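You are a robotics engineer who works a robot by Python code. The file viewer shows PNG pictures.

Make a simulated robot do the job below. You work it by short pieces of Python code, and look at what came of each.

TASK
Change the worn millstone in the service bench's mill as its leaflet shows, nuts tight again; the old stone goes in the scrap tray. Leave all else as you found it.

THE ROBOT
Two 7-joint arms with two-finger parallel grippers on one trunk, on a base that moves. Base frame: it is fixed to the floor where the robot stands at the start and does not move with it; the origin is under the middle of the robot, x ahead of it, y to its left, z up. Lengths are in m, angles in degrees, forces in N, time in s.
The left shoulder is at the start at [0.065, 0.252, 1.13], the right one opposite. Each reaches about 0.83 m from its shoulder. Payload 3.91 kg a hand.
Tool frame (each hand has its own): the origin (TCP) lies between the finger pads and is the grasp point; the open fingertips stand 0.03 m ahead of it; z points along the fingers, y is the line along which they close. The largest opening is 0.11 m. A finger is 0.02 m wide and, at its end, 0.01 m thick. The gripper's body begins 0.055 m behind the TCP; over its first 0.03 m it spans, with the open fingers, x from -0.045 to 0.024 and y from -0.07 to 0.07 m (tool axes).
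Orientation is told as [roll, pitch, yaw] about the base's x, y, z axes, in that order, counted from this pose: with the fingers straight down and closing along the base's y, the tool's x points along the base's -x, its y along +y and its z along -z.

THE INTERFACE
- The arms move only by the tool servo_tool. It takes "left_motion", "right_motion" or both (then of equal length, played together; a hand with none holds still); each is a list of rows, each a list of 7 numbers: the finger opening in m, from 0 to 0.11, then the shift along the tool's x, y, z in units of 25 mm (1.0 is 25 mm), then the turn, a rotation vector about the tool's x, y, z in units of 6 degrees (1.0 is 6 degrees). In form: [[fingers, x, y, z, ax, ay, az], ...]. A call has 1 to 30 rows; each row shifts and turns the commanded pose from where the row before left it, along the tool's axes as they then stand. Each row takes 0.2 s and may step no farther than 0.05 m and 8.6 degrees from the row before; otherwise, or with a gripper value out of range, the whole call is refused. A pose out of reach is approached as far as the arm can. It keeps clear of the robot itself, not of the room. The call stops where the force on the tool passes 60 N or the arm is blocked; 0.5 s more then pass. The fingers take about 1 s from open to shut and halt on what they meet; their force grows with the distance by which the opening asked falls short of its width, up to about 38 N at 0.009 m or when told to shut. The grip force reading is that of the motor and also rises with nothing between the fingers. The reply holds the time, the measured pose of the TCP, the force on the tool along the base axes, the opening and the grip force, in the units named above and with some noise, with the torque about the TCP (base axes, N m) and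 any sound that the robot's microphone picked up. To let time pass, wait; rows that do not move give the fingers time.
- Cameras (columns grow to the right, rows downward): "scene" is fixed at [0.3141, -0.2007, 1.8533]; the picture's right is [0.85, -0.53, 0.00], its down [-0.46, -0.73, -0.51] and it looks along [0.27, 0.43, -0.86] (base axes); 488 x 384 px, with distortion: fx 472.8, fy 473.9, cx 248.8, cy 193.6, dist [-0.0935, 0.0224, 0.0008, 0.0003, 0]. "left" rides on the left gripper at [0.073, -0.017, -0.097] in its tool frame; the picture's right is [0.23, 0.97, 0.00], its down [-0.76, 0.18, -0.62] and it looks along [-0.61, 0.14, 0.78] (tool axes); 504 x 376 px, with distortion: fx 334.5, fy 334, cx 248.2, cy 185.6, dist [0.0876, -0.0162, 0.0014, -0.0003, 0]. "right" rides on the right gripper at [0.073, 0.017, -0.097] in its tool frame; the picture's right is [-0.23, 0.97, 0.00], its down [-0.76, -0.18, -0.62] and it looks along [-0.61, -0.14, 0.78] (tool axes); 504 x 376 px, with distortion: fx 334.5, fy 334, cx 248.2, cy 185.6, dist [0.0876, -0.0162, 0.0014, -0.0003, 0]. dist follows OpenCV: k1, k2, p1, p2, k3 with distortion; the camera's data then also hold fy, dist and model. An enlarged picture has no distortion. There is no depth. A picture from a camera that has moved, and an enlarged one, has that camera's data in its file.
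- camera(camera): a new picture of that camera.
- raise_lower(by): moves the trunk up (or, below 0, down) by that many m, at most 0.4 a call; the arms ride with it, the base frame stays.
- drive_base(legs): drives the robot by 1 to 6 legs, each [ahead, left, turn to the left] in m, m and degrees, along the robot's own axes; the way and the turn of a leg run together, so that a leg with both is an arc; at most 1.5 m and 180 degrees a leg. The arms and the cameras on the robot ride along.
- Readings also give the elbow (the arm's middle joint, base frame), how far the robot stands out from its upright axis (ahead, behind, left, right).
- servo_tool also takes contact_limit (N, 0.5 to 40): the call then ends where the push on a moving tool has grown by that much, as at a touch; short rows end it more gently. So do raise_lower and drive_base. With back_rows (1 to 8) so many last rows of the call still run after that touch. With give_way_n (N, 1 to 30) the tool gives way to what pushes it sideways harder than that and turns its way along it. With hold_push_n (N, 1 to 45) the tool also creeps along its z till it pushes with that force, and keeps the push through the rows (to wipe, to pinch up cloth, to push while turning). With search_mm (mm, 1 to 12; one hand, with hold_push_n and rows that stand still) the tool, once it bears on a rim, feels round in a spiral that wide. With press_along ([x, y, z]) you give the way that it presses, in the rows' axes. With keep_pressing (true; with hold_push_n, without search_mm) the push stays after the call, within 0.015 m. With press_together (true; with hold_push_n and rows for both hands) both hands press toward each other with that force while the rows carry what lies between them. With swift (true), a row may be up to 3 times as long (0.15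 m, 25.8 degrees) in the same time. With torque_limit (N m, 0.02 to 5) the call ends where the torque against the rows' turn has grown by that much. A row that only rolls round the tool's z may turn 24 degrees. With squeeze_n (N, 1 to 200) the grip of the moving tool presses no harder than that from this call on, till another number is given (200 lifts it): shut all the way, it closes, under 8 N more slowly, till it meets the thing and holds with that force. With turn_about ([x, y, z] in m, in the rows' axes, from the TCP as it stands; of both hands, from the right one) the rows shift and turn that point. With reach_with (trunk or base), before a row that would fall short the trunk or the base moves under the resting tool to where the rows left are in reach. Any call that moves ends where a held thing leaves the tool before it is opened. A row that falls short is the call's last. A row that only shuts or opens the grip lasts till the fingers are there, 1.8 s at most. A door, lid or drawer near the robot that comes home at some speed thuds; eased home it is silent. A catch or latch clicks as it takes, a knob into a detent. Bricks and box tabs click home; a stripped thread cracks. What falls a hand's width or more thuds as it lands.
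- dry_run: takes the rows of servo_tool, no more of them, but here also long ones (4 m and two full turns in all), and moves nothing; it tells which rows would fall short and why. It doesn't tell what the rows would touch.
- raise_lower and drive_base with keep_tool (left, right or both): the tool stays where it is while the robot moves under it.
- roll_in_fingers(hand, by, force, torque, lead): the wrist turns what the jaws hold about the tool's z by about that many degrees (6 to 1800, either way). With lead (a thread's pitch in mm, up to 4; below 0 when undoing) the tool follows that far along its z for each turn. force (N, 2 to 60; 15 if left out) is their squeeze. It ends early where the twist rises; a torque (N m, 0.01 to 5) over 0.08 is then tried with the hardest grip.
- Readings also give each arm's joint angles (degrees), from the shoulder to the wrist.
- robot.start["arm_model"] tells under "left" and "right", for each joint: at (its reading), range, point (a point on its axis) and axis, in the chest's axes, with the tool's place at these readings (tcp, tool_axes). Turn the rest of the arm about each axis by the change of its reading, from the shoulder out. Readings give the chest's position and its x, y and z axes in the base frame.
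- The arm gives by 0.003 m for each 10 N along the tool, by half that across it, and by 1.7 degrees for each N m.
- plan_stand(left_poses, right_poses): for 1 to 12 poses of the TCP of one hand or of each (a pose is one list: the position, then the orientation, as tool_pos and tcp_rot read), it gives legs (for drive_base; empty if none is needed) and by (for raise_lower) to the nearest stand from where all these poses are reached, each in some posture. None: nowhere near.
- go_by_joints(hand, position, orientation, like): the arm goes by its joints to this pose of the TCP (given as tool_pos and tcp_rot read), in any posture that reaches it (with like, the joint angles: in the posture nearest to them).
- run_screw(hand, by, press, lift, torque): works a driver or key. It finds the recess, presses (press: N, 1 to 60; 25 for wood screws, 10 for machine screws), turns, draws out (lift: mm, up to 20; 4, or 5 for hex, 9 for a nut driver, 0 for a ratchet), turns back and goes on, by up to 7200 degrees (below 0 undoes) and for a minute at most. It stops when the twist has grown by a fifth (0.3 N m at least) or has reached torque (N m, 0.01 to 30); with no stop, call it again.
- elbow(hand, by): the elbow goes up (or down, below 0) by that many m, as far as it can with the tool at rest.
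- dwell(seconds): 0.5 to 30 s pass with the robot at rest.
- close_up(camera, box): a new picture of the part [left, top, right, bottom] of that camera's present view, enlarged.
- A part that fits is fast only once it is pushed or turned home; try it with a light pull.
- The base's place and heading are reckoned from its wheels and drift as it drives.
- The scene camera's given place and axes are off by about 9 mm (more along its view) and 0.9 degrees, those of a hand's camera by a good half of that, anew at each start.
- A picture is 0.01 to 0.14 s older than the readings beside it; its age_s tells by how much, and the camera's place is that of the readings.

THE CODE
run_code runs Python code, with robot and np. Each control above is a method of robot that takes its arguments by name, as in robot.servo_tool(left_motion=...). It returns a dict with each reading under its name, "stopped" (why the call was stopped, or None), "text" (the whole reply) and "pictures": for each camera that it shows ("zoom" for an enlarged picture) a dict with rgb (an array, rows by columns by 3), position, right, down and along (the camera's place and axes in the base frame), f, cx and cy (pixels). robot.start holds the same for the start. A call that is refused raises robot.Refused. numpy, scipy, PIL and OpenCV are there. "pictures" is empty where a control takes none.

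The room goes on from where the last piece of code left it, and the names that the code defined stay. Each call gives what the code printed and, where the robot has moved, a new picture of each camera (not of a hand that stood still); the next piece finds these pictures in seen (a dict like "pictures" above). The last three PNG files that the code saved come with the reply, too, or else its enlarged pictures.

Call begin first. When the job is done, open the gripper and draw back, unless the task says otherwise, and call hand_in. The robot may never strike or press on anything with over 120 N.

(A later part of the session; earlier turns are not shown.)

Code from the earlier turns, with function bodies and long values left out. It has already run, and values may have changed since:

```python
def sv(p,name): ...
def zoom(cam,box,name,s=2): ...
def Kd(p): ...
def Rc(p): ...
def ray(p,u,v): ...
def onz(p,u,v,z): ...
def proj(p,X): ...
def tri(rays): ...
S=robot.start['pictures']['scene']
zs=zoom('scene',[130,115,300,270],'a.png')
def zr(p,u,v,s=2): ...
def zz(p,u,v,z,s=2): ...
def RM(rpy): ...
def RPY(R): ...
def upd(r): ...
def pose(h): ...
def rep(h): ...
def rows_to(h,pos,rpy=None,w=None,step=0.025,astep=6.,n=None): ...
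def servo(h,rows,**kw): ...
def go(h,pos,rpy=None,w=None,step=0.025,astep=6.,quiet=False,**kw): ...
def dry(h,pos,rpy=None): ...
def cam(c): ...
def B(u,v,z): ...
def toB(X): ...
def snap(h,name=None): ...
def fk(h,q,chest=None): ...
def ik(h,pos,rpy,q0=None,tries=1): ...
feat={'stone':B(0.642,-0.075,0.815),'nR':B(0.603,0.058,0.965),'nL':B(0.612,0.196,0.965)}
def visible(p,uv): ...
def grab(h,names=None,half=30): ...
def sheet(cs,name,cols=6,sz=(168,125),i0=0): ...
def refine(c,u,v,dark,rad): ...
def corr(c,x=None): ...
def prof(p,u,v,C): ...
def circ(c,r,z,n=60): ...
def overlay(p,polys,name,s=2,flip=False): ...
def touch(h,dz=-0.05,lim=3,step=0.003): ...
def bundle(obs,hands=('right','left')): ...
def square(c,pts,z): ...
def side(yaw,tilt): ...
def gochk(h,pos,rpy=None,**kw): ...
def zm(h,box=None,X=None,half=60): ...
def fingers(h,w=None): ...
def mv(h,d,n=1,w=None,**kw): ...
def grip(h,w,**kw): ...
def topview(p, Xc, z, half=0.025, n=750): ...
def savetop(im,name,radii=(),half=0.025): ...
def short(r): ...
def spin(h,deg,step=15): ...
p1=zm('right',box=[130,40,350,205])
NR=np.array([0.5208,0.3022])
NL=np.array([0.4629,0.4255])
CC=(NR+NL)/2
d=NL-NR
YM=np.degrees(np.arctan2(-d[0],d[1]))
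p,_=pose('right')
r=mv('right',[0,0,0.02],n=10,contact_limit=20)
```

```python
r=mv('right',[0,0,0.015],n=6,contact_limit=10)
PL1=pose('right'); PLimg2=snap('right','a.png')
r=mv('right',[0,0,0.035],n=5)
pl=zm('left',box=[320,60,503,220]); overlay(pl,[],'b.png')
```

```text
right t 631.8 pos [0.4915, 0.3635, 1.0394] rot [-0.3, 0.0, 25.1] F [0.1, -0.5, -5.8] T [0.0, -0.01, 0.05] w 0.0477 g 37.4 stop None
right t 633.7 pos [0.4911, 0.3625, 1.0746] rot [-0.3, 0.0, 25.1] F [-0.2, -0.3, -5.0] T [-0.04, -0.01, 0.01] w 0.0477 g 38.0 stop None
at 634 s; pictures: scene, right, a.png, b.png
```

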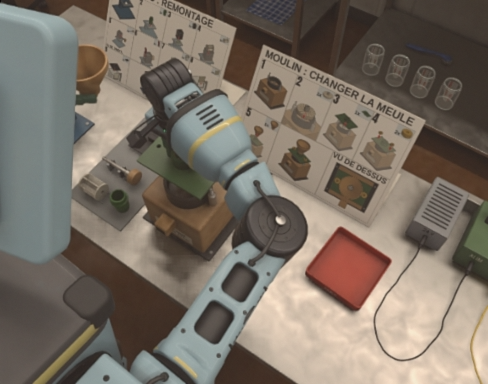

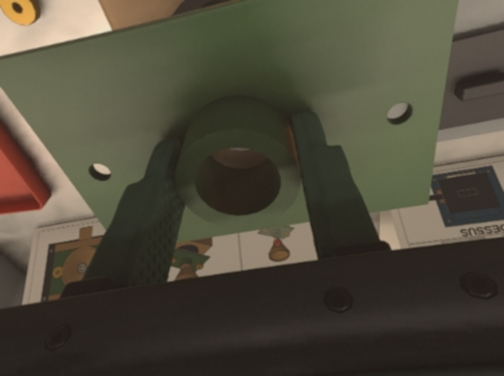

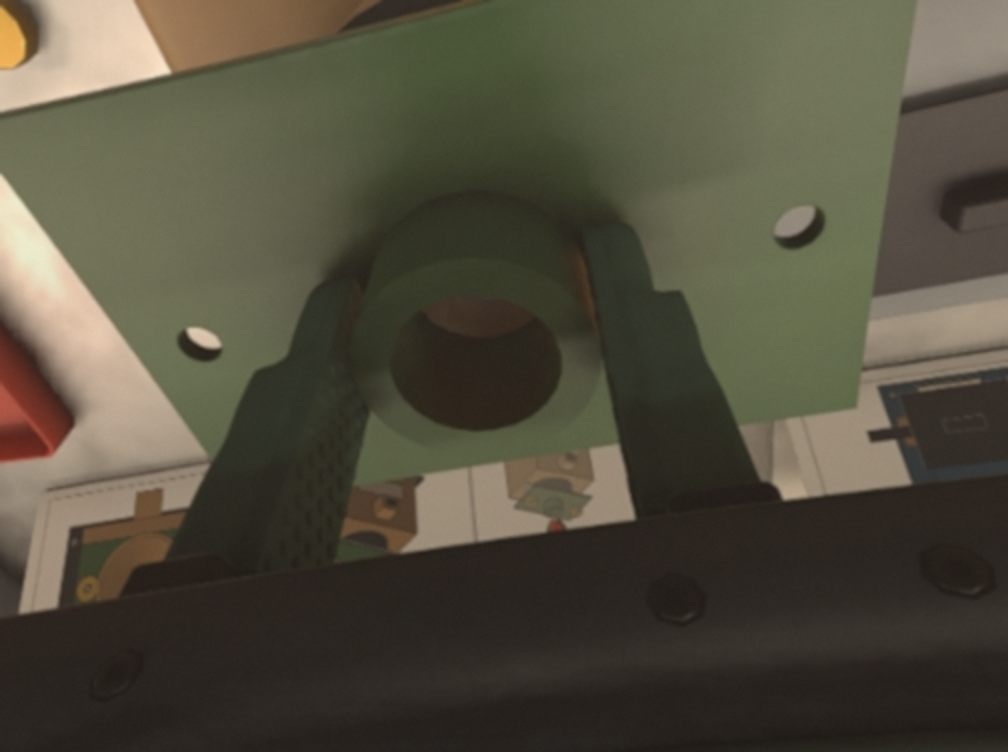

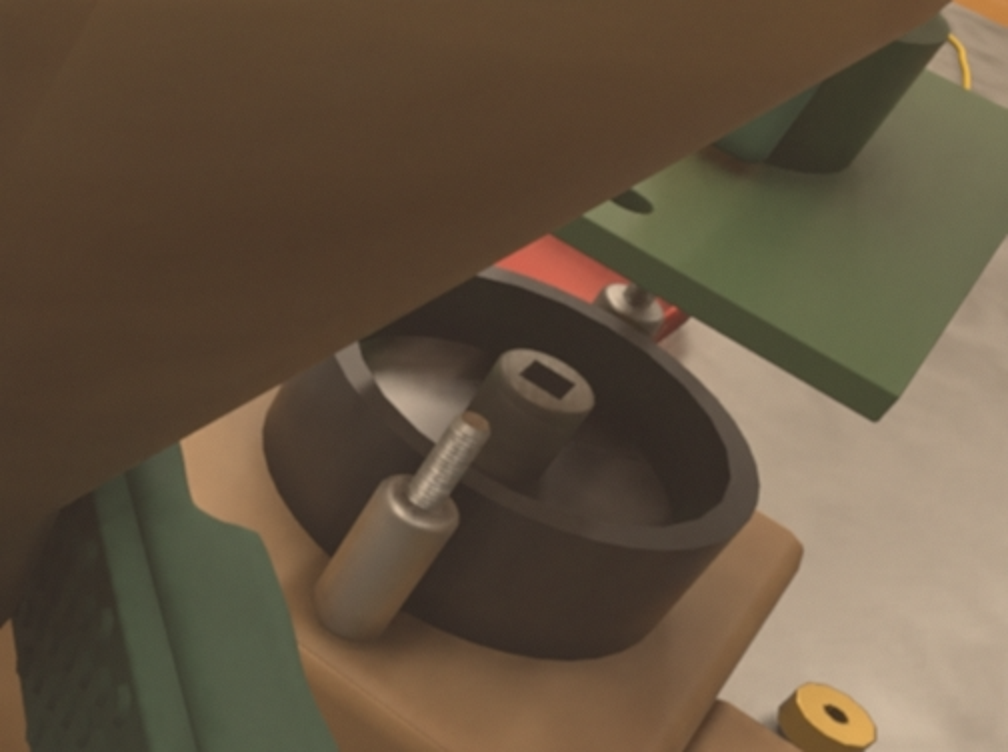

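```python
gochk('right',B(0.51,-0.25,1.075),[0,0,YM],step=0.02)
gochk('right',B(0.51,-0.25,0.885),[0,0,YM],step=0.02)
zoom('scene',[230,240,400,380],'a.png')
touch('right',-0.055,lim=7,step=0.003)
grip('right',0.0)
PLK=pose('right')
```

```text
right t 638.6 pos [0.567, -0.0258, 1.074] rot [-0.1, 0.0, 25.2] F [0.2, -0.1, -5.8] T [0.0, 0.02, 0.02] w 0.0477 g 37.0 stop None
   q [87.6, 69.4, -72.3, 122.0, 89.1, -97.2, 50.4] [ 0.2985 -0.4722  1.2247]
right t 641.1 pos [0.5672, -0.0262, 0.8843] rot [-0.1, -0.1, 25.2] F [1.1, 0.6, -4.6] T [-0.01, 0.01, 0.01] w 0.0477 g 38.1 stop None
   q [68.1, 64.9, -83.1, 113.1, 68.4, -75.2, 48.8] [ 0.2995 -0.4589  1.1652]
right t 644.1 pos [0.5661, -0.0244, 0.8555] rot [-0.1, 0.0, 25.1] F [0.4, 0.5, -4.7] T [-0.02, -0.05, -0.02] w 0.0477 g 37.7 stop stopped in row 13 (right hand): the force on the tool changed by as much as was asked; the commanded pose now lies on the row's line, as far along as the tool got
right t 644.8 pos [0.5661, -0.0244, 0.8556] rot [-0.2, 0.0, 25.1] F [0.1, 0.7, -6.0] T [-0.01, 0.02, 0.01] w 0.0477 g 37.9 stop None
   meanF [0.14, -0.01, -5.31] []
at 645 s; pictures: scene, right, a.png
```

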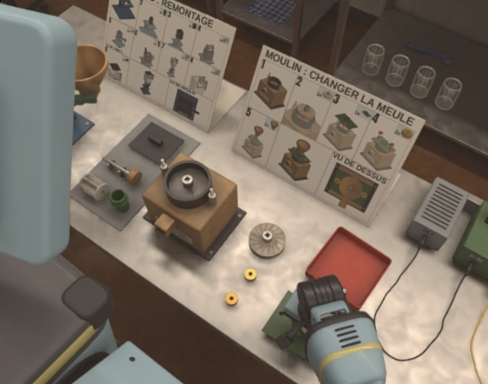

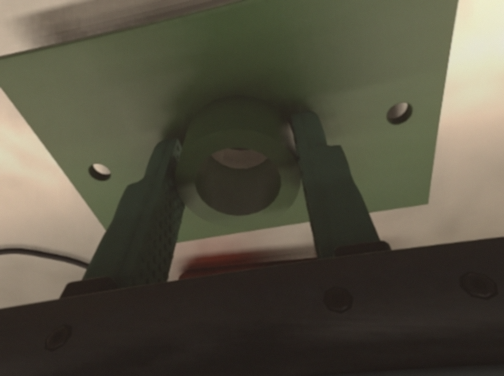

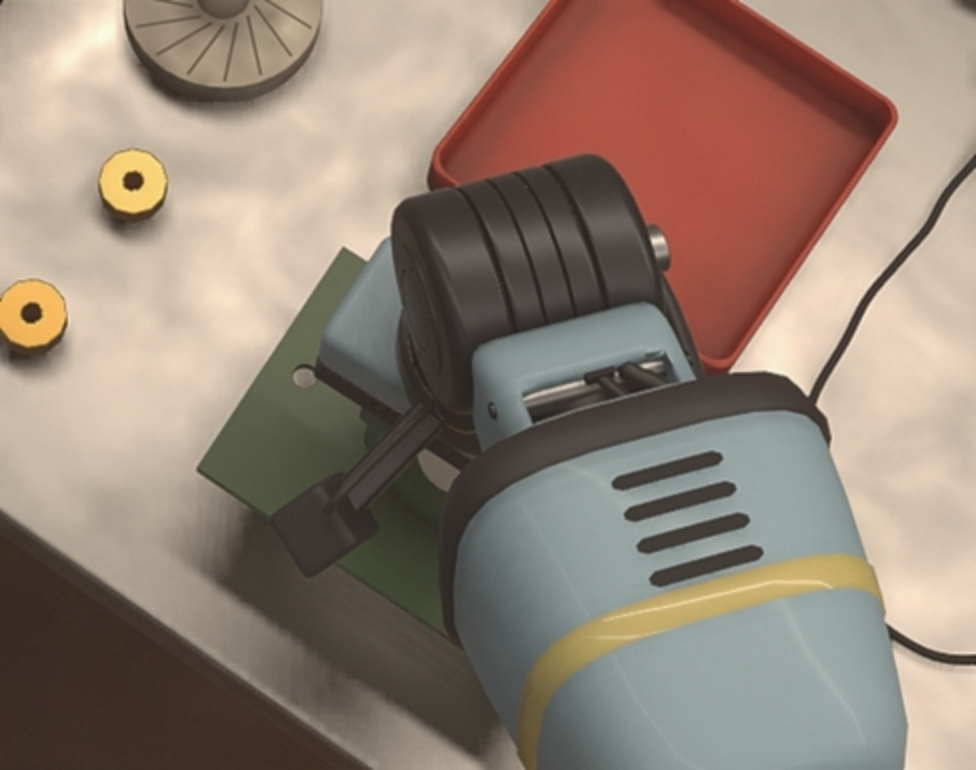

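```python
mv('right',[0,0,-0.0015]); grip('right',0.0)
PLK=pose('right')
grip('right',0.066)
PLKimg=snap('right')
mv('right',[0,0,0.05],n=4)
gochk('right',B(0.53,-0.15,1.06),[0,0,YM+20],w=0.05)
gochk('right',[CC[0],CC[1],1.06],[0,0,YM+40])
gochk('right',[CC[0],CC[1],1.025],[0,0,YM+40])
pr=zm('right',X=np.r_[CC,0.965],half=90); overlay(pr,[np.r_[CC,0.965]],'a.png')
im,f=topview(pr,np.r_[CC,0],0.970); savetop(im,'b.png',(0.0116,))
```

```text
right t 645.2 pos [0.5664, -0.0243, 0.8554] rot [-0.1, 0.0, 25.2] F [-1.3, -0.6, -2.2] T [0.11, 0.0, 0.01] w 0.0477 g 38.0 stop None
right t 645.9 pos [0.5663, -0.0243, 0.8554] rot [-0.1, -0.1, 25.1] F [-0.5, 0.8, -0.4] T [0.2, 0.02, 0.03] w 0.0477 g 37.6 stop None
   meanF [0.43, -0.38, -0.83] []
right t 647.3 pos [0.566, -0.0246, 0.8554] rot [-0.1, 0.0, 25.1] F [0.4, -0.4, -0.5] T [0.0, -0.01, -0.01] w 0.0658 g 0.0 stop None
   meanF [-0.02, 0.16, -1.13] []
right t 649.1 pos [0.5666, -0.0261, 0.9042] rot [-0.1, 0.0, 25.2] F [-0.3, -0.2, 1.0] T [0.0, 0.0, -0.01] w 0.0658 g 0.0 stop None
right t 651.2 pos [0.5456, 0.0753, 1.06] rot [0.5, -0.3, 44.9] F [0.4, 0.0, -0.3] T [0.01, 0.06, 0.01] w 0.0499 g 0.0 stop None
   q [86.3, 52.4, -73.0, 119.1, 85.6, -98.6, 44.0] [ 0.3778 -0.4147  1.2033]
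right t 654.1 pos [0.4936, 0.3635, 1.0597] rot [-0.1, 0.0, 65.1] F [0.6, -0.2, 0.4] T [0.02, 0.01, 0.0] w 0.0499 g 0.1 stop None
   q [92.5, 1.7, -79.6, 76.9, 80.1, -98.1, 32.3] [ 0.4864 -0.1474  1.2124]
right t 654.9 pos [0.4908, 0.3634, 1.0238] rot [-0.1, 0.0, 65.1] F [0.2, 0.3, -0.8] T [0.05, 0.0, -0.01] w 0.0499 g 0.1 stop None
   q [89.3, 1.8, -81.4, 76.9, 77.4, -95.5, 32.2] [ 0.4835 -0.1472  1.1904]
at 655 s; pictures: scene, right, a.png, b.png
```

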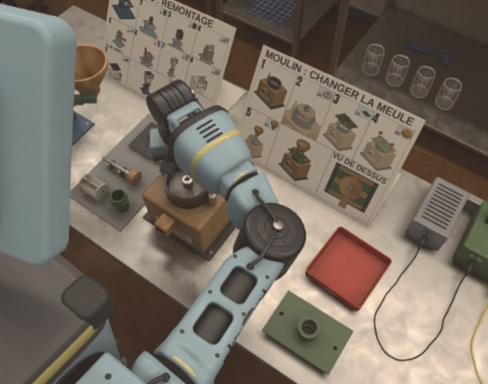

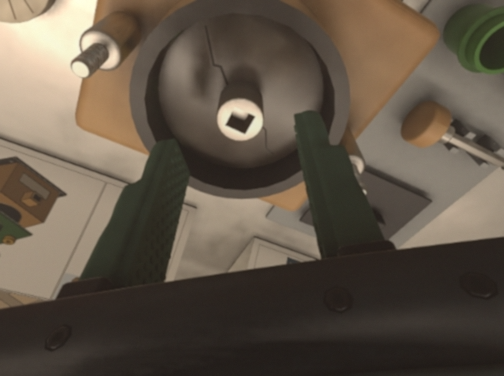

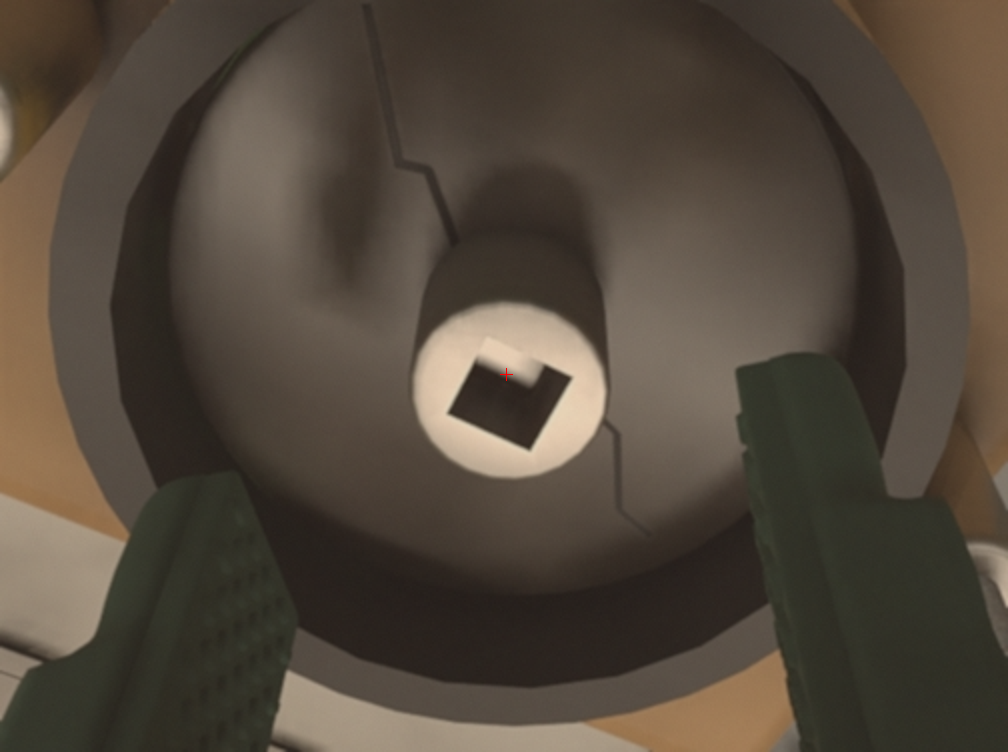

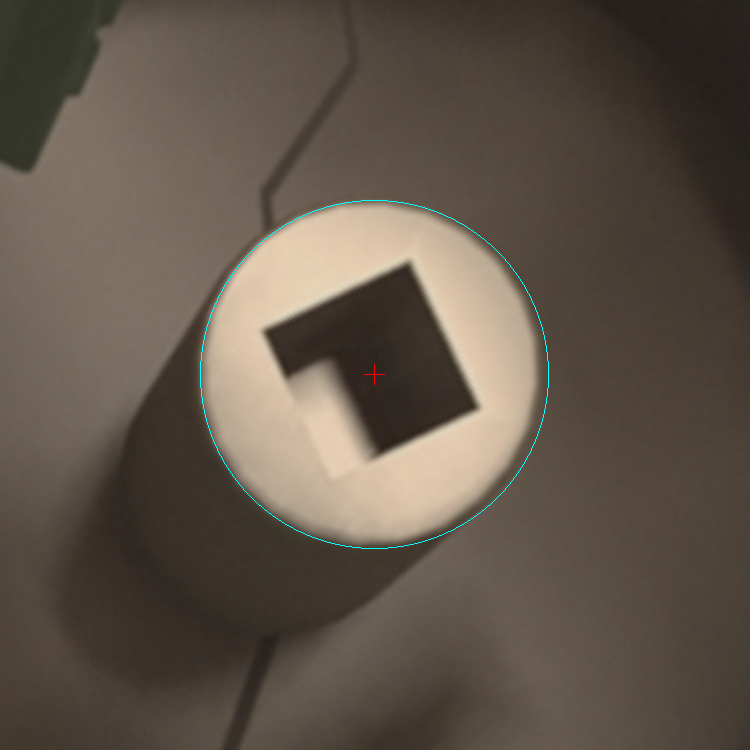

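```python
gochk('right',[CC[0],CC[1],1.015],[0,0,YM],w=0.04)
go('right',[CC[0],CC[1],0.99],[0,0,YM],step=0.005,contact_limit=4)
touch('right',-0.02,lim=3,step=0.002)
p,_=pose('right'); ZT=p[2]; mv('right',[CC[0]-p[0],CC[1]-p[1],0.002])
grip('right',0.03)
grip('right',0.0,squeeze_n=25)
OS0=pose('right'); OSimg=zm('right',box=[170,110,310,215]); overlay(OSimg,[],'a.png')
pl=zm('left',box=[340,100,460,190]); overlay(pl,[],'b.png')
r=mv('right',[0,0,0.012],n=6,contact_limit=25); short(r)
```

```text
right t 657.1 pos [0.4907, 0.3641, 1.0147] rot [-0.1, 0.2, 25.2] F [1.1, -0.2, 0.3] T [0.0, 0.02, 0.01] w 0.0397 g 0.0 stop None
   q [87.0, 1.5, -79.7, 76.7, 74.8, -96.6, 71.7] [ 0.4776 -0.1491  1.1801]
right t 658.6 pos [0.4919, 0.3627, 0.9898] rot [-0.2, 0.0, 25.3] F [-0.7, -0.6, 0.2] T [0.0, 0.0, 0.01] w 0.0397 g 0.1 stop None
right t 660.9 pos [0.4925, 0.3641, 0.9782] rot [-0.1, 0.0, 25.3] F [0.1, 0.2, -0.2] T [0.01, -0.01, -0.01] w 0.0397 g 0.1 stop stopped in row 9 (right hand): the force on the tool changed by as much as was asked; the commanded pose now lies on the row's line, as far along as the tool got
right t 661.4 pos [0.4927, 0.3661, 0.979] rot [-0.1, 0.0, 25.3] F [-0.1, 0.5, 0.3] T [0.03, -0.02, -0.02] w 0.0397 g 0.0 stop None
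right t 662.4 pos [0.4926, 0.3661, 0.979] rot [-0.2, 0.0, 25.3] F [-0.6, -0.2, 0.5] T [-0.01, -0.02, -0.01] w 0.0298 g 0.0 stop None
   meanF [0.0, 0.06, 0.18] []
right t 663.6 pos [0.4927, 0.3659, 0.9791] rot [-0.1, 0.0, 25.3] F [-0.1, -1.2, 3.2] T [-0.02, -0.12, 0.07] w 0.0235 g 22.1 stop None
   meanF [0.31, -0.71, 1.42] []
right t 666.1 pos [0.492, 0.3636, 0.9899] rot [-0.2, 0.0, 25.3] F [0.2, -0.3, -3.2] T [-0.02, 0.0, 0.0] w 0.0235 g 22.0 stop None
['t: 666.1', "right joints allow a turn about the tool's z of: [110.0, -240.0]"]
at 666 s; pictures: scene, right, a.png, b.png
```

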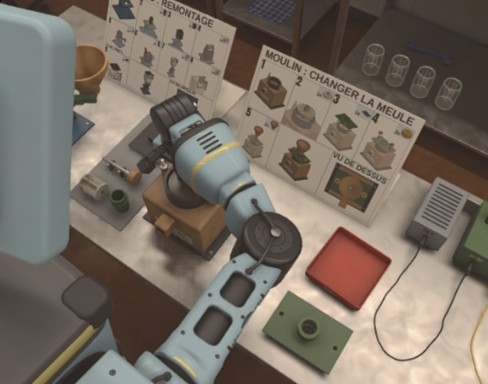

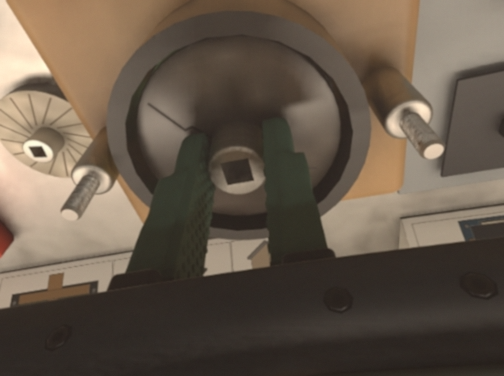

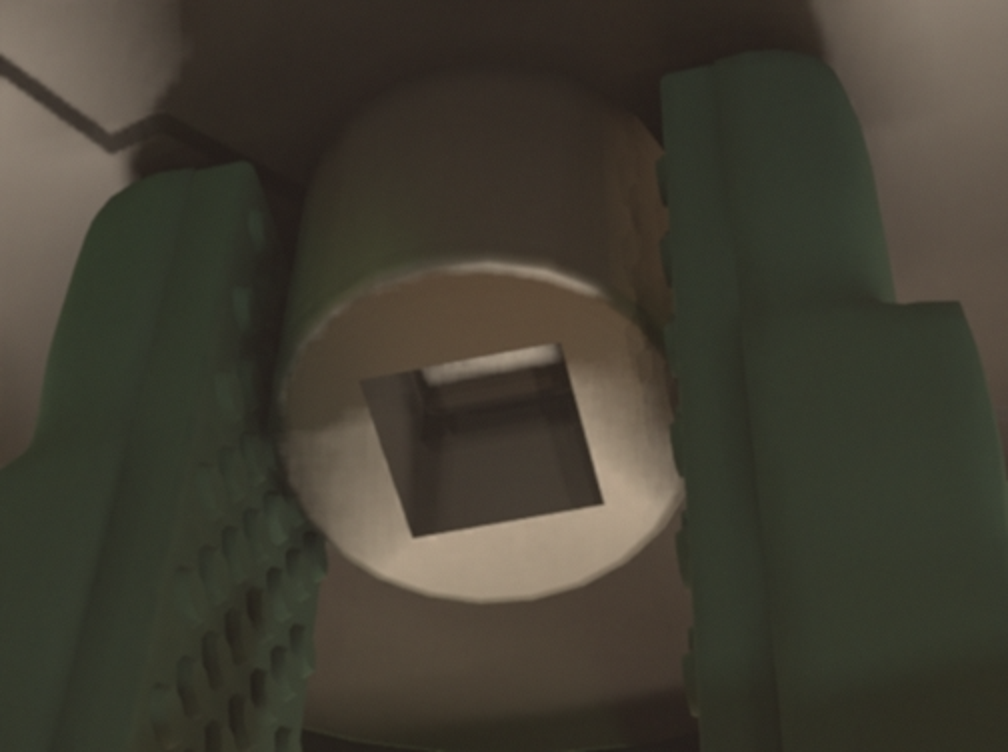

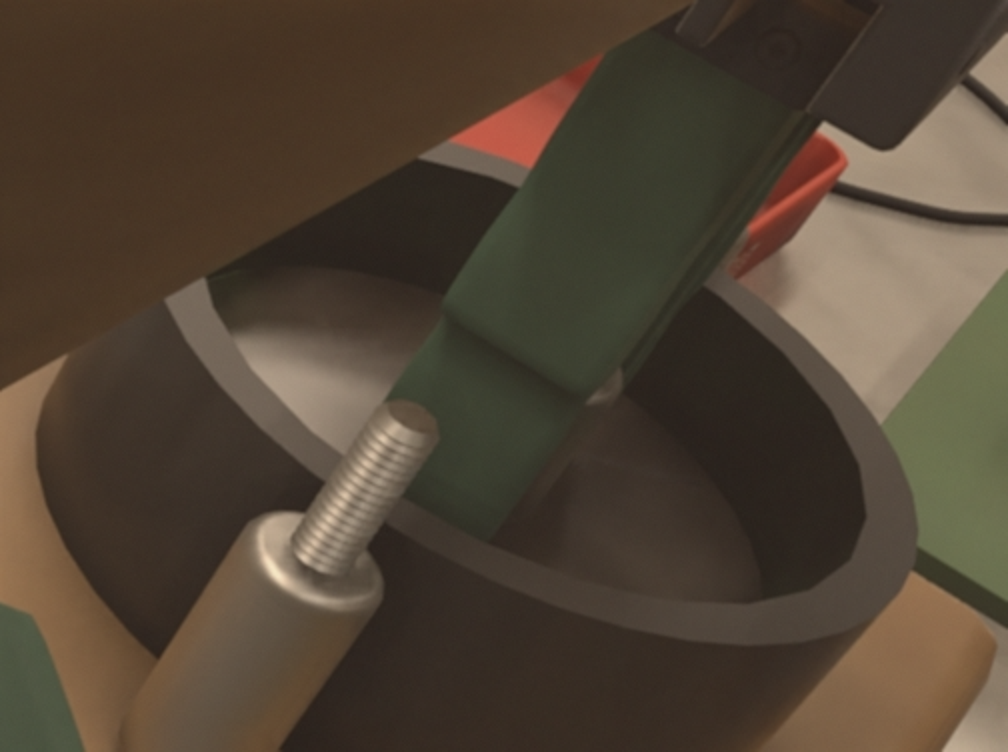

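```python
r=mv('right',[0,0,0.03],n=12,contact_limit=12); short(r)
r=mv('right',[0,0,0.045],n=5)
off=feat['stone']-zz(zs,749,594,0.839); print(off)
TR=np.array([onz(S,*uv,0.825)+off for uv in [(342,226),(392,262),(358,309),(305,271)]]); print(toB(TR)); TC=TR.mean(0); print(toB(TC))
gochk('right',B(0.60,-0.15,1.06),[0,0,YM],step=0.02)
p=corr(snap('right')); overlay(p,[np.r_[TR,TR[:1]],np.r_[TC[:2],0.803]],'a.png')
```

```text
right t 668.9 pos [0.4923, 0.3637, 1.0222] rot [-0.2, 0.0, 25.3] F [-0.8, -1.2, -2.4] T [0.02, 0.01, -0.01] w 0.0235 g 22.1 stop None
['t: 668.9', "right joints allow a turn about the tool's z of: [110.0, -240.0]"]
right t 670.3 pos [0.4917, 0.363, 1.0673] rot [-0.2, 0.1, 25.3] F [0.8, 0.0, -3.3] T [0.01, -0.01, -0.01] w 0.0235 g 22.1 stop None
[0.001  0.0252 0.0001]
[[ 0.7703 -0.1859  0.8251]
 [ 0.7537 -0.3293  0.8251]
 [ 0.6092 -0.3151  0.8251]
 [ 0.6202 -0.1706  0.8251]]
[ 0.6884 -0.2502  0.8251]
right t 673.9 pos [0.6104, 0.1023, 1.0583] rot [-0.1, 0.0, 25.4] F [0.5, 0.0, -2.7] T [0.0, 0.01, -0.02] w 0.0235 g 22.1 stop None
   q [86.2, 45.0, -71.6, 102.8, 82.1, -100.3, 53.8] [ 0.4038 -0.3821  1.1977]
at 674 s; pictures: scene, right, a.png
```

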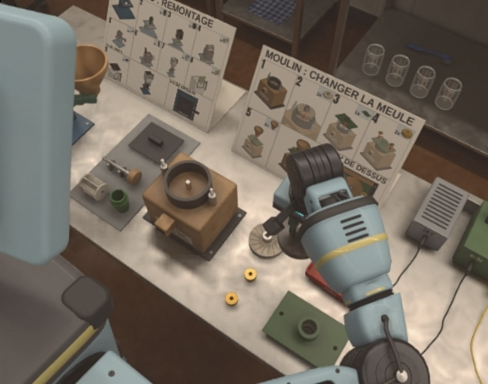

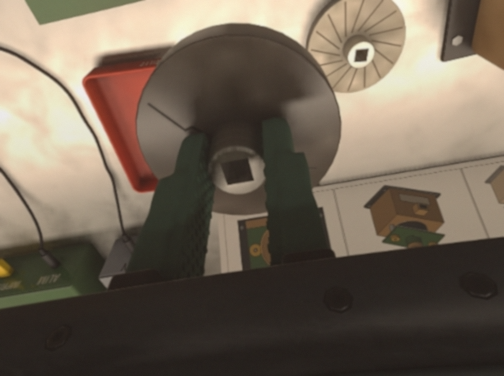

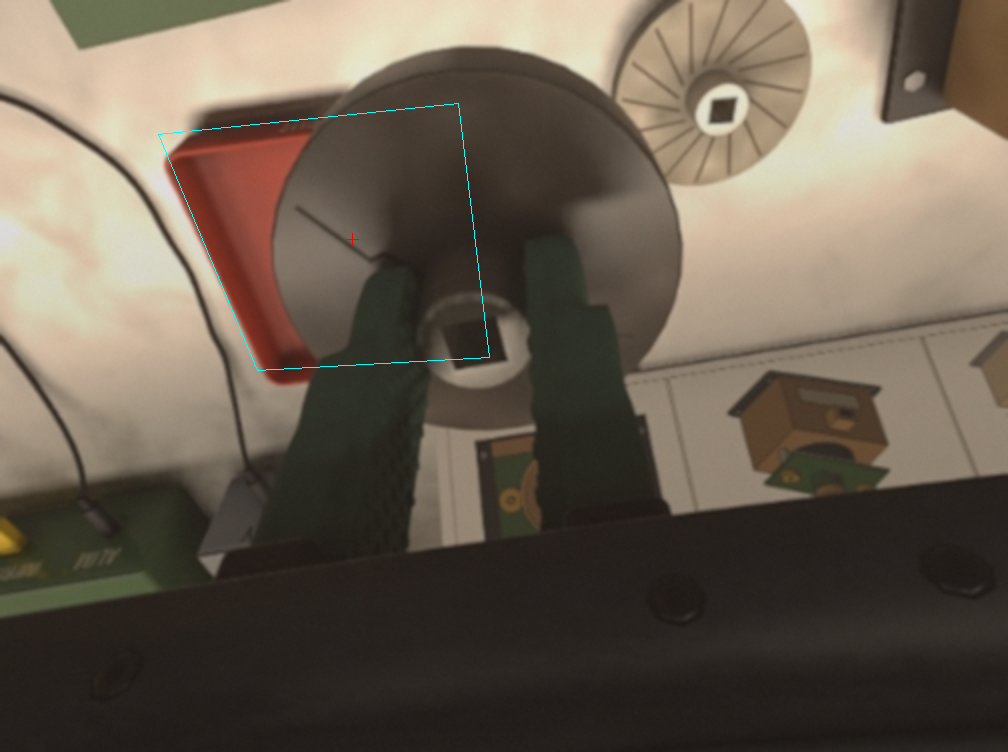

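```python
gochk('right',B(0.69,-0.248,0.95),[0,0,YM],step=0.02)
gochk('right',B(0.69,-0.248,0.885),[0,0,YM],step=0.012)
snap('right','a.png')
touch('right',-0.045,lim=5,step=0.003)
mv('right',[0,0,-0.001]); grip('right',0.0)
```

```text
right t 676.6 pos [0.7329, 0.0472, 0.9518] rot [0.3, -0.3, 24.8] F [0.4, -0.2, -2.4] T [-0.01, 0.02, 0.0] w 0.0235 g 21.7 stop None
   q [80.2, 42.4, -75.2, 72.6, 75.9, -86.4, 27.6] [ 0.4061 -0.371   1.1691]
right t 678.2 pos [0.7287, 0.0496, 0.8842] rot [0.0, 0.1, 25.3] F [0.5, 0.4, -3.5] T [-0.05, 0.02, 0.04] w 0.0235 g 22.3 stop None
   q [74.4, 39.1, -76.0, 66.5, 73.0, -79.9, 24.8] [ 0.4073 -0.358   1.1389]
right t 681.6 pos [0.7307, 0.0491, 0.8547] rot [0.0, 0.1, 25.3] F [-0.8, 0.0, -2.1] T [-0.01, -0.02, -0.02] w 0.0235 g 22.7 stop stopped in row 12 (right hand): the force on the tool changed by as much as was asked; the commanded pose now lies on the row's line, as far along as the tool got
right t 681.9 pos [0.7305, 0.047, 0.8548] rot [0.0, 0.0, 25.3] F [0.4, 0.1, -1.0] T [-0.02, -0.01, 0.02] w 0.0235 g 22.1 stop None
right t 682.6 pos [0.7305, 0.047, 0.8547] rot [-0.1, 0.1, 25.3] F [1.1, 0.9, -0.6] T [-0.03, -0.07, -0.02] w 0.0235 g 22.5 stop None
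   meanF [0.08, 0.2, 0.07] []
at 683 s; pictures: scene, right, a.png
```

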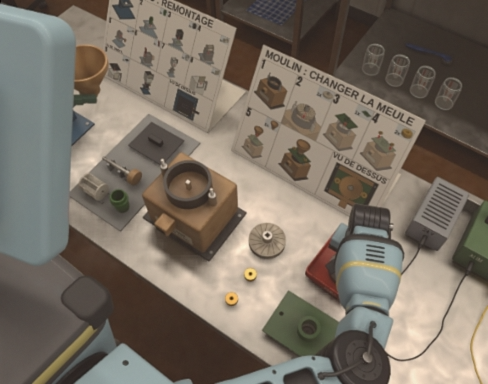

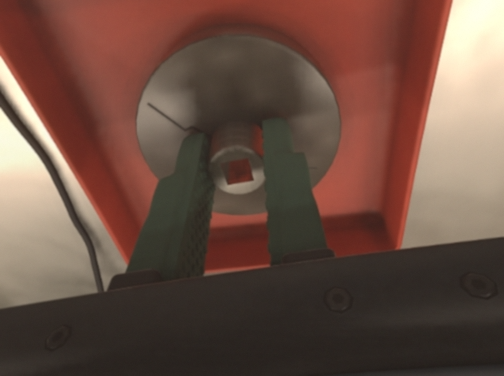

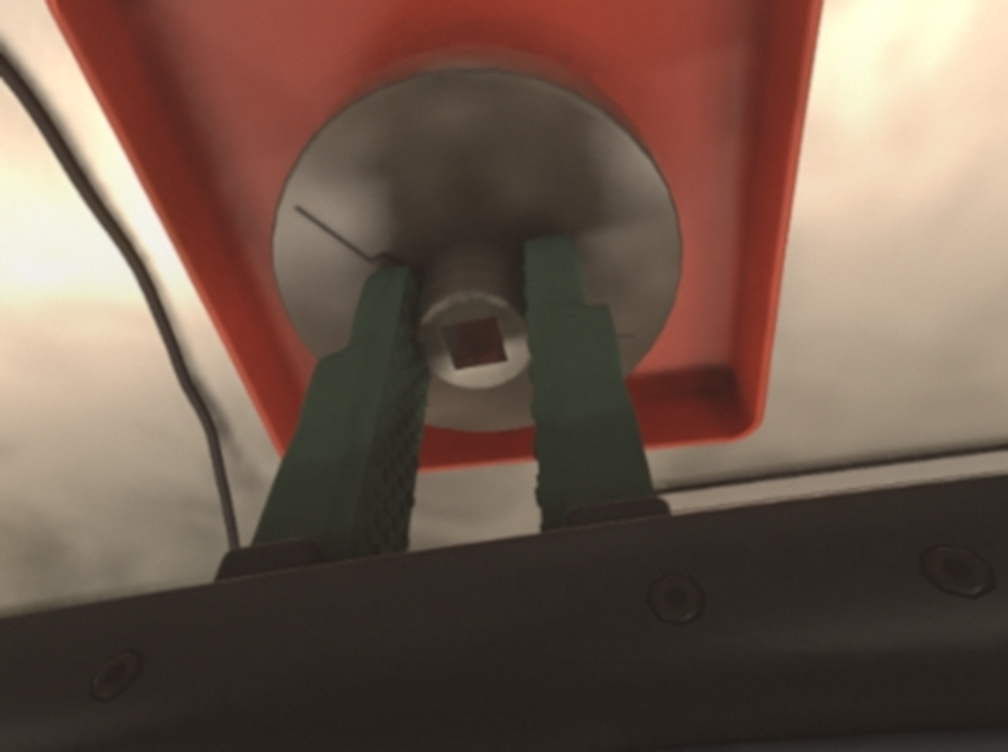

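```python
grip('right',0.042)
mv('right',[0,0,0.06],n=4)
gochk('right',B(0.62,-0.12,1.05),[0,0,YM],w=0.05)
gochk('right',[CC[0],CC[1],1.05],[0,0,YM])
gochk('right',[CC[0],CC[1],1.02],[0,0,YM])
SH1=zm('right',X=np.r_[CC,0.96],half=40); overlay(SH1,[np.r_[CC,0.96]],'a.png')
snap('right','c.png')
gochk('right',[CC[0],CC[1],1.02],[0,0,YM+90])
SH2=zm('right',X=np.r_[CC,0.96],half=40); overlay(SH2,[np.r_[CC,0.96]],'b.png')
```

```text
right t 683.6 pos [0.7301, 0.0495, 0.8533] rot [-0.1, 0.1, 25.3] F [0.7, -0.1, -0.7] T [0.0, -0.01, -0.02] w 0.0423 g 0.0 stop None
   meanF [0.14, 0.03, 0.08] []
right t 684.9 pos [0.7302, 0.0479, 0.9139] rot [0.0, 0.0, 25.3] F [0.9, 0.5, 0.2] T [0.02, -0.01, 0.0] w 0.0423 g 0.1 stop None
right t 686.8 pos [0.6158, 0.1387, 1.0495] rot [-0.1, 0.0, 25.3] F [-0.7, -0.3, 0.0] T [0.03, -0.04, 0.0] w 0.0503 g 0.0 stop None
   q [84.3, 38.5, -70.2, 97.4, 78.9, -101.3, 54.0] [ 0.4246 -0.3556  1.1841]
right t 689.5 pos [0.4912, 0.3633, 1.0507] rot [-0.1, 0.1, 25.3] F [0.3, 0.0, 0.2] T [0.01, 0.0, -0.02] w 0.0503 g 0.0 stop None
   q [88.1, 0.8, -75.4, 76.9, 75.1, -101.2, 71.5] [ 0.4832 -0.1406  1.1902]
right t 690.4 pos [0.4912, 0.3632, 1.0206] rot [0.0, 0.0, 24.9] F [0.3, -0.6, 0.0] T [0.01, 0.0, 0.0] w 0.0503 g 0.0 stop None
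   q [85.3, 1.0, -76.9, 76.3, 72.7, -98.6, 71.2] [ 0.4754 -0.1439  1.1745]
right t 694.9 pos [0.493, 0.3651, 1.0194] rot [0.1, 0.0, 115.3] F [-1.5, -0.1, -0.4] T [-0.02, -0.02, -0.02] w 0.0503 g 0.1 stop None
   q [89.8, 1.6, -82.9, 76.0, 78.4, -94.0, -18.2] [ 0.4838 -0.149   1.194 ]
at 695 s; pictures: scene, right, a.png, c.png, b.png
```

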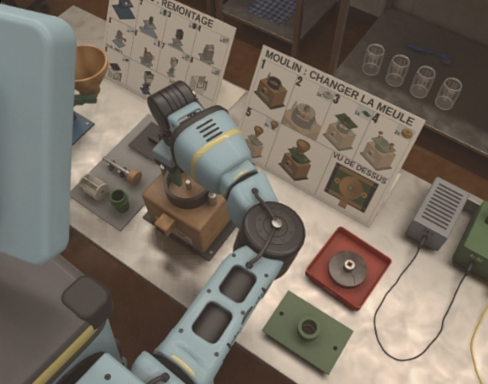

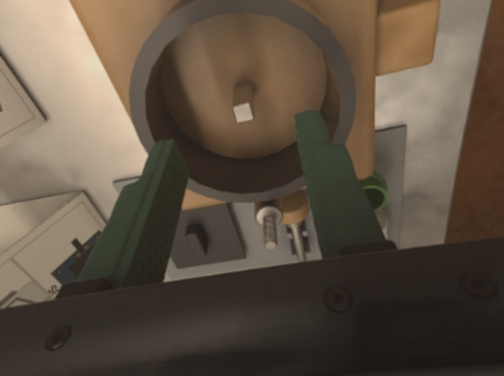

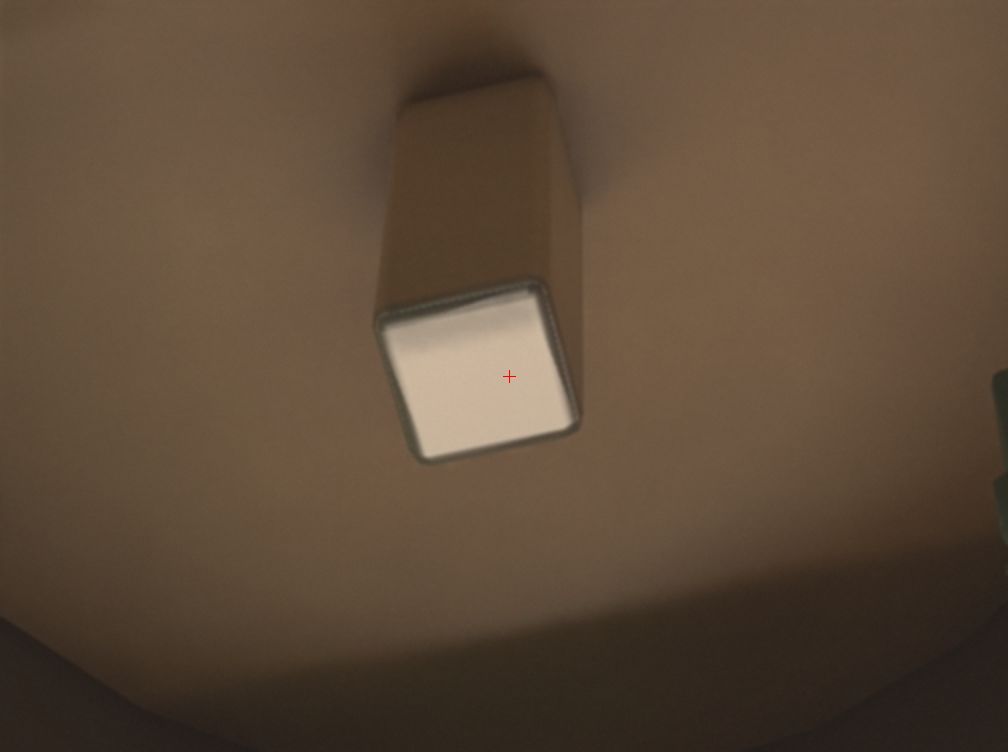

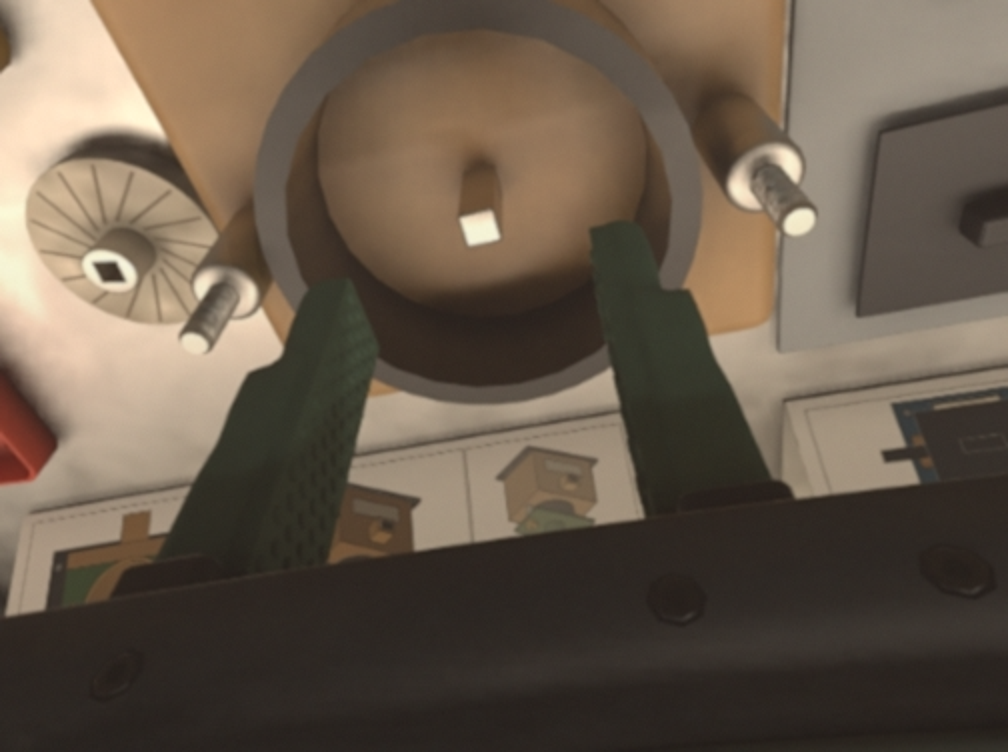

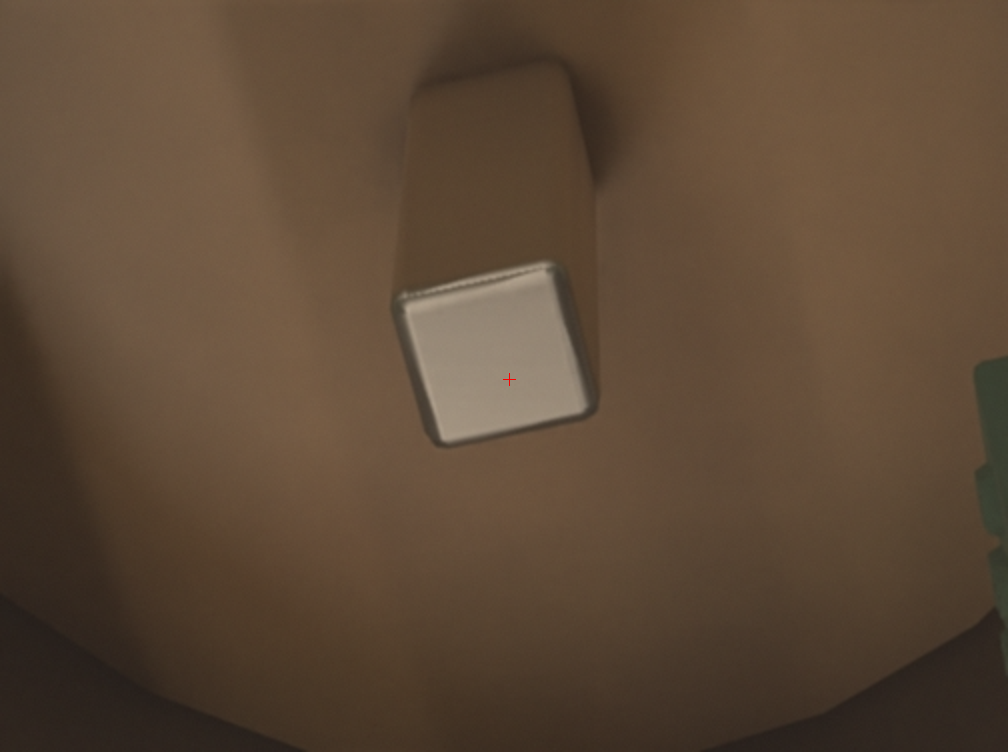

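```python
X,e=tri([zr(SH1,478,373),zr(SH2,496,356)]); print(X,e,CC)
def sq2(p,pts,z):
    P=np.array([zz(p,u,v,z) for u,v in pts]); e=np.roll(P,-1,0)-P
    return P.mean(0),np.linalg.norm(e,axis=1),np.degrees(np.angle(np.exp(4j*np.arctan2(e[:,1],e[:,0])).sum())/4)
print(sq2(SH1,[(372,314),(543,278),(584,431),(418,467)],X[2]),sq2(SH2,[(389,291),(560,258),(602,414),(435,449)],X[2]))
gochk('right',[CC[0],CC[1],1.05],[0,0,YM+45])
S0=feat['stone']
gochk('right',B(0.64,-0.06,1.05),[0,0,15.4])
gochk('right',[S0[0],S0[1],0.88],[0,0,15.4],w=0.04)
pr=zm('right',X=S0,half=40)
im,f=topview(pr,S0,0.839); savetop(im,'a.png',(0.0116,)); print(pose('right')[0]-S0)
```

```text
[0.4926 0.3625 0.9595] [0.0004, 0.0004] [0.4919 0.3639]
(array([0.4923, 0.3623, 0.9595]), array([0.0094, 0.0092, 0.0094, 0.0093]), np.float64(25.686620224642812)) (array([0.4928, 0.3628, 0.9595]), array([0.0092, 0.0093, 0.0094, 0.0095]), np.float64(25.41831919134272))
right t 697.4 pos [0.4924, 0.3637, 1.0496] rot [0.0, -0.1, 70.0] F [-0.2, -0.7, -0.7] T [0.0, -0.02, -0.02] w 0.0503 g 0.1 stop None
   q [90.6, 1.5, -78.5, 77.1, 78.0, -98.6, 27.5] [ 0.4849 -0.1465  1.2   ]
right t 700.0 pos [0.6111, 0.199, 1.0502] rot [0.2, -0.1, 15.8] F [0.0, 0.2, 0.8] T [0.03, 0.01, 0.0] w 0.0503 g 0.0 stop None
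   q [86.9, 28.7, -72.6, 89.2, 78.3, -100.5, 65.6] [ 0.4529 -0.3026  1.1901]
right t 701.8 pos [0.611, 0.2092, 0.8797] rot [-0.2, 0.3, 15.4] F [-0.1, -0.2, 0.5] T [0.01, 0.06, 0.0] w 0.0401 g 0.0 stop None
   q [73.6, 24.0, -79.6, 77.7, 66.8, -84.4, 61.0] [ 0.4396 -0.2791  1.1144]
[-0.0003 -0.0002  0.0396]
at 702 s; pictures: scene, right, a.png
```

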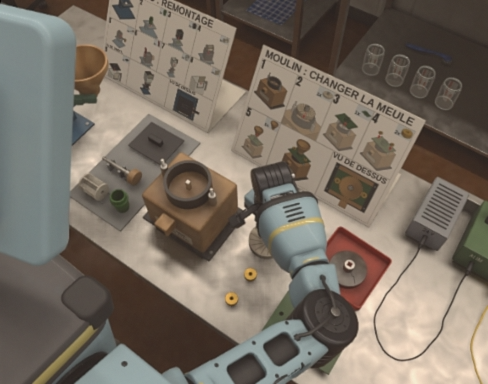

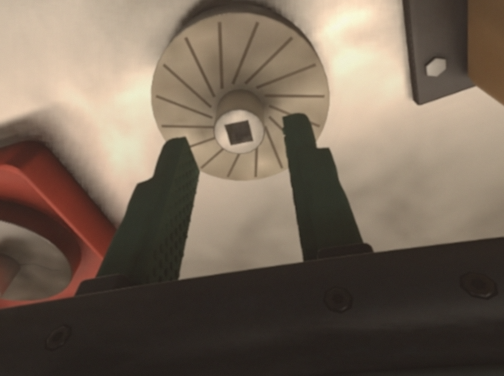

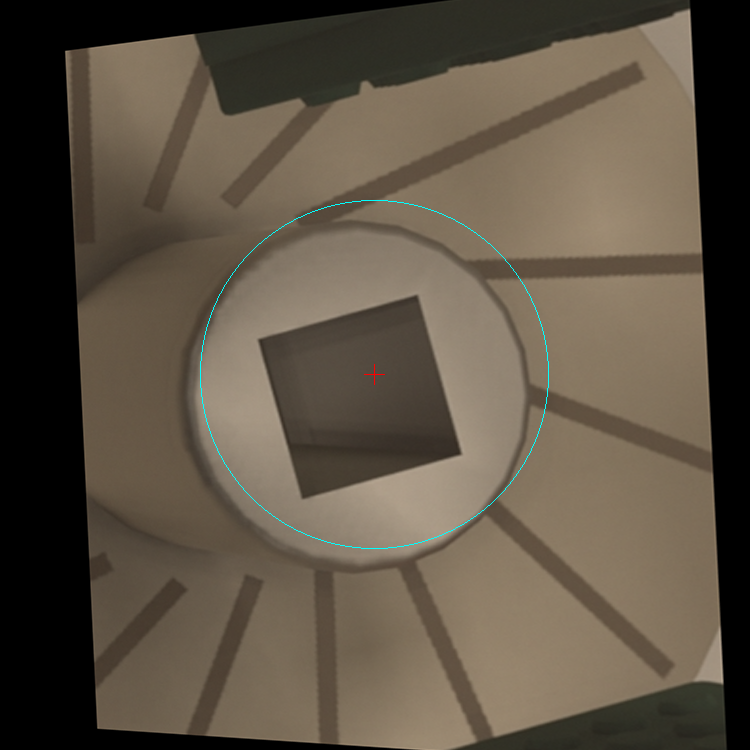

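```python
mv('right',[-0.0007,-0.0013,-0.02],n=4,contact_limit=4)
touch('right',-0.02,lim=3,step=0.002)
mv('right',[0,0,0.0015])
grip('right',0.03)
grip('right',0.0,squeeze_n=25)
NS0=pose('right')
mv('right',[0,0,0.02],n=4)
NSimg=zm('right',box=[170,110,310,215]); overlay(NSimg,[],'a.png')
```

```text
right t 703.6 pos [0.6101, 0.2092, 0.8608] rot [-0.2, 0.2, 15.3] F [1.0, -0.3, 0.3] T [-0.03, -0.01, 0.0] w 0.0401 g 0.0 stop None
right t 705.8 pos [0.6092, 0.2097, 0.8477] rot [-0.2, 0.3, 15.4] F [-0.2, -0.1, 0.8] T [0.0, 0.0, 0.01] w 0.04 g 0.1 stop stopped in row 8 (right hand): the force on the tool changed by as much as was asked; the commanded pose now lies on the row's line, as far along as the tool got
right t 706.3 pos [0.6092, 0.2091, 0.8502] rot [-0.2, 0.3, 15.4] F [0.6, 0.5, 0.1] T [0.02, 0.02, -0.04] w 0.0401 g 0.1 stop None
right t 707.3 pos [0.6092, 0.209, 0.85] rot [-0.2, 0.3, 15.4] F [0.0, -0.1, -0.5] T [0.0, -0.02, 0.02] w 0.0303 g 0.0 stop None
   meanF [-0.13, -0.05, 0.18] []
right t 708.5 pos [0.6092, 0.2091, 0.8501] rot [-0.2, 0.3, 15.4] F [-0.6, -1.2, -0.8] T [0.0, 0.02, 0.0] w 0.0234 g 22.5 stop None
   meanF [-0.23, -0.22, -0.08] []
right t 709.6 pos [0.6096, 0.2097, 0.8688] rot [-0.2, 0.3, 15.4] F [0.7, -0.1, -2.1] T [-0.01, 0.01, -0.03] w 0.0234 g 22.1 stop None
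at 710 s; pictures: scene, right, a.png
```

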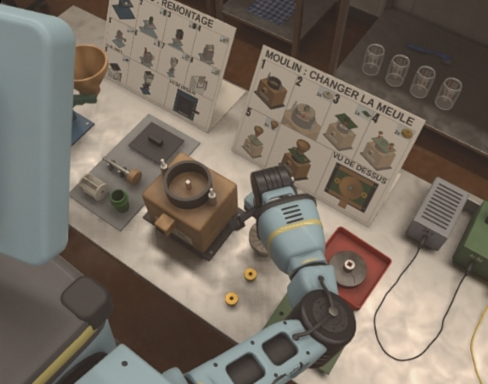

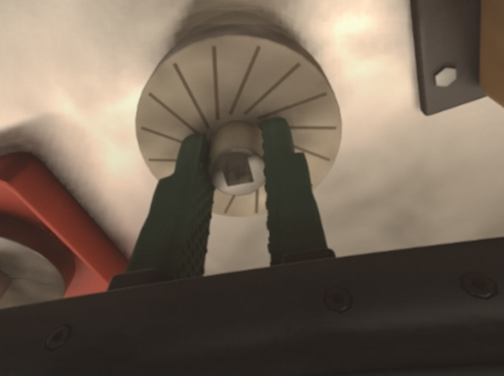

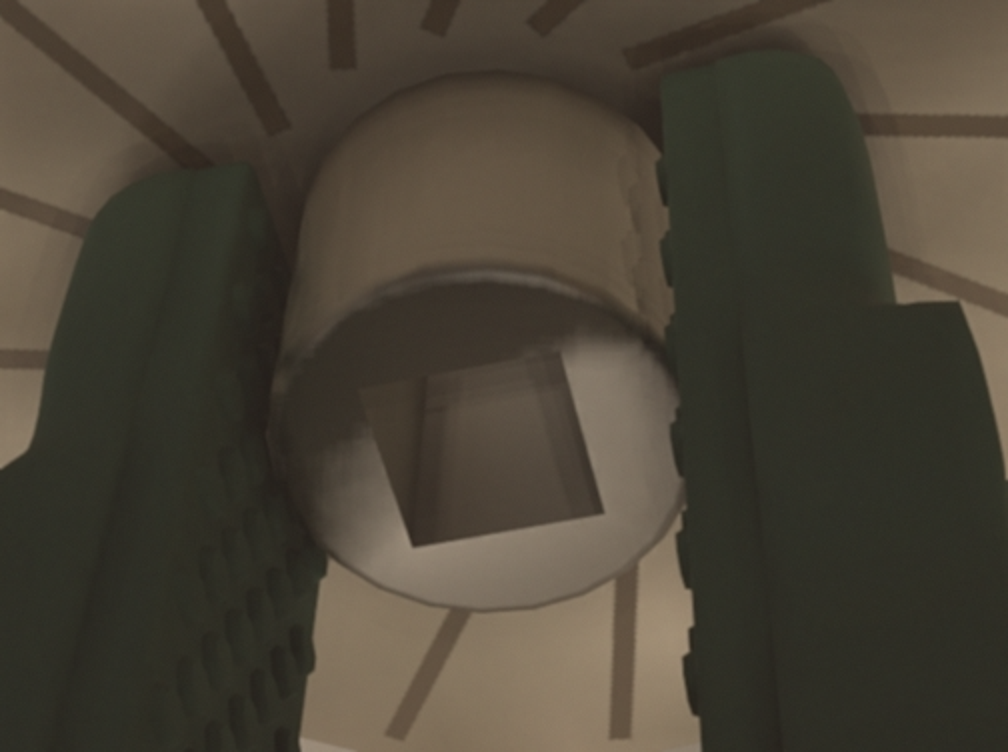

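```python
gochk('right',B(0.64,-0.06,1.07),[0,0,20],step=0.02)
TS=np.array([0.4920,0.3633])
gochk('right',[TS[0],TS[1],1.07],[0,0,25.3],step=0.02)
gochk('right',[TS[0],TS[1],1.016],[0,0,25.3],step=0.01,contact_limit=5)
def studs(tag=None,half=22):
    out=[];cs=[]
    p=snap('right')
    for X in (np.r_[NR,0.9875],np.r_[NL,0.9875]):
        uv=proj(corr(p),X); u=np.clip(uv[0],half*1.34,503-half*1.34); v=np.clip(uv[1],half,375-half)
        z=dict(robot.close_up(camera='right',box=[int(u-half*1.34),int(v-half),int(u+half*1.34),int(v+half)])['pictures']['zoom']); z.update(tp=p['tp'],tR=p['tR'],h='right',n='s')
        z=corr(z); z['uv']=proj(z,X); cs.append(z)
    sheet(cs,tag or 'a.png',cols=2,sz=(504,376)); return cs
cs=studs()
```

```text
right t 712.8 pos [0.6099, 0.1998, 1.0708] rot [0.1, -0.1, 19.9] F [0.0, 0.3, -3.2] T [0.0, 0.03, 0.01] w 0.0234 g 22.2 stop None
   q [88.8, 28.7, -72.1, 89.7, 79.9, -102.1, 62.3] [ 0.4564 -0.3015  1.1992]
right t 715.5 pos [0.4913, 0.3644, 1.071] rot [-0.1, 0.0, 25.3] F [1.1, 0.3, -2.8] T [0.02, 0.01, -0.02] w 0.0234 g 22.1 stop None
   q [90.4, 0.7, -75.2, 76.8, 77.1, -102.1, 72.1] [ 0.4819 -0.1434  1.2024]
right t 718.1 pos [0.4923, 0.3626, 1.0136] rot [0.0, 0.0, 25.3] F [0.7, -0.5, -3.4] T [0.01, 0.02, -0.01] w 0.0234 g 22.2 stop None
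   q [85.8, 1.5, -78.9, 76.4, 73.7, -97.0, 71.1] [ 0.4776 -0.149   1.1752]
at 719 s; pictures: scene, right, a.png
```

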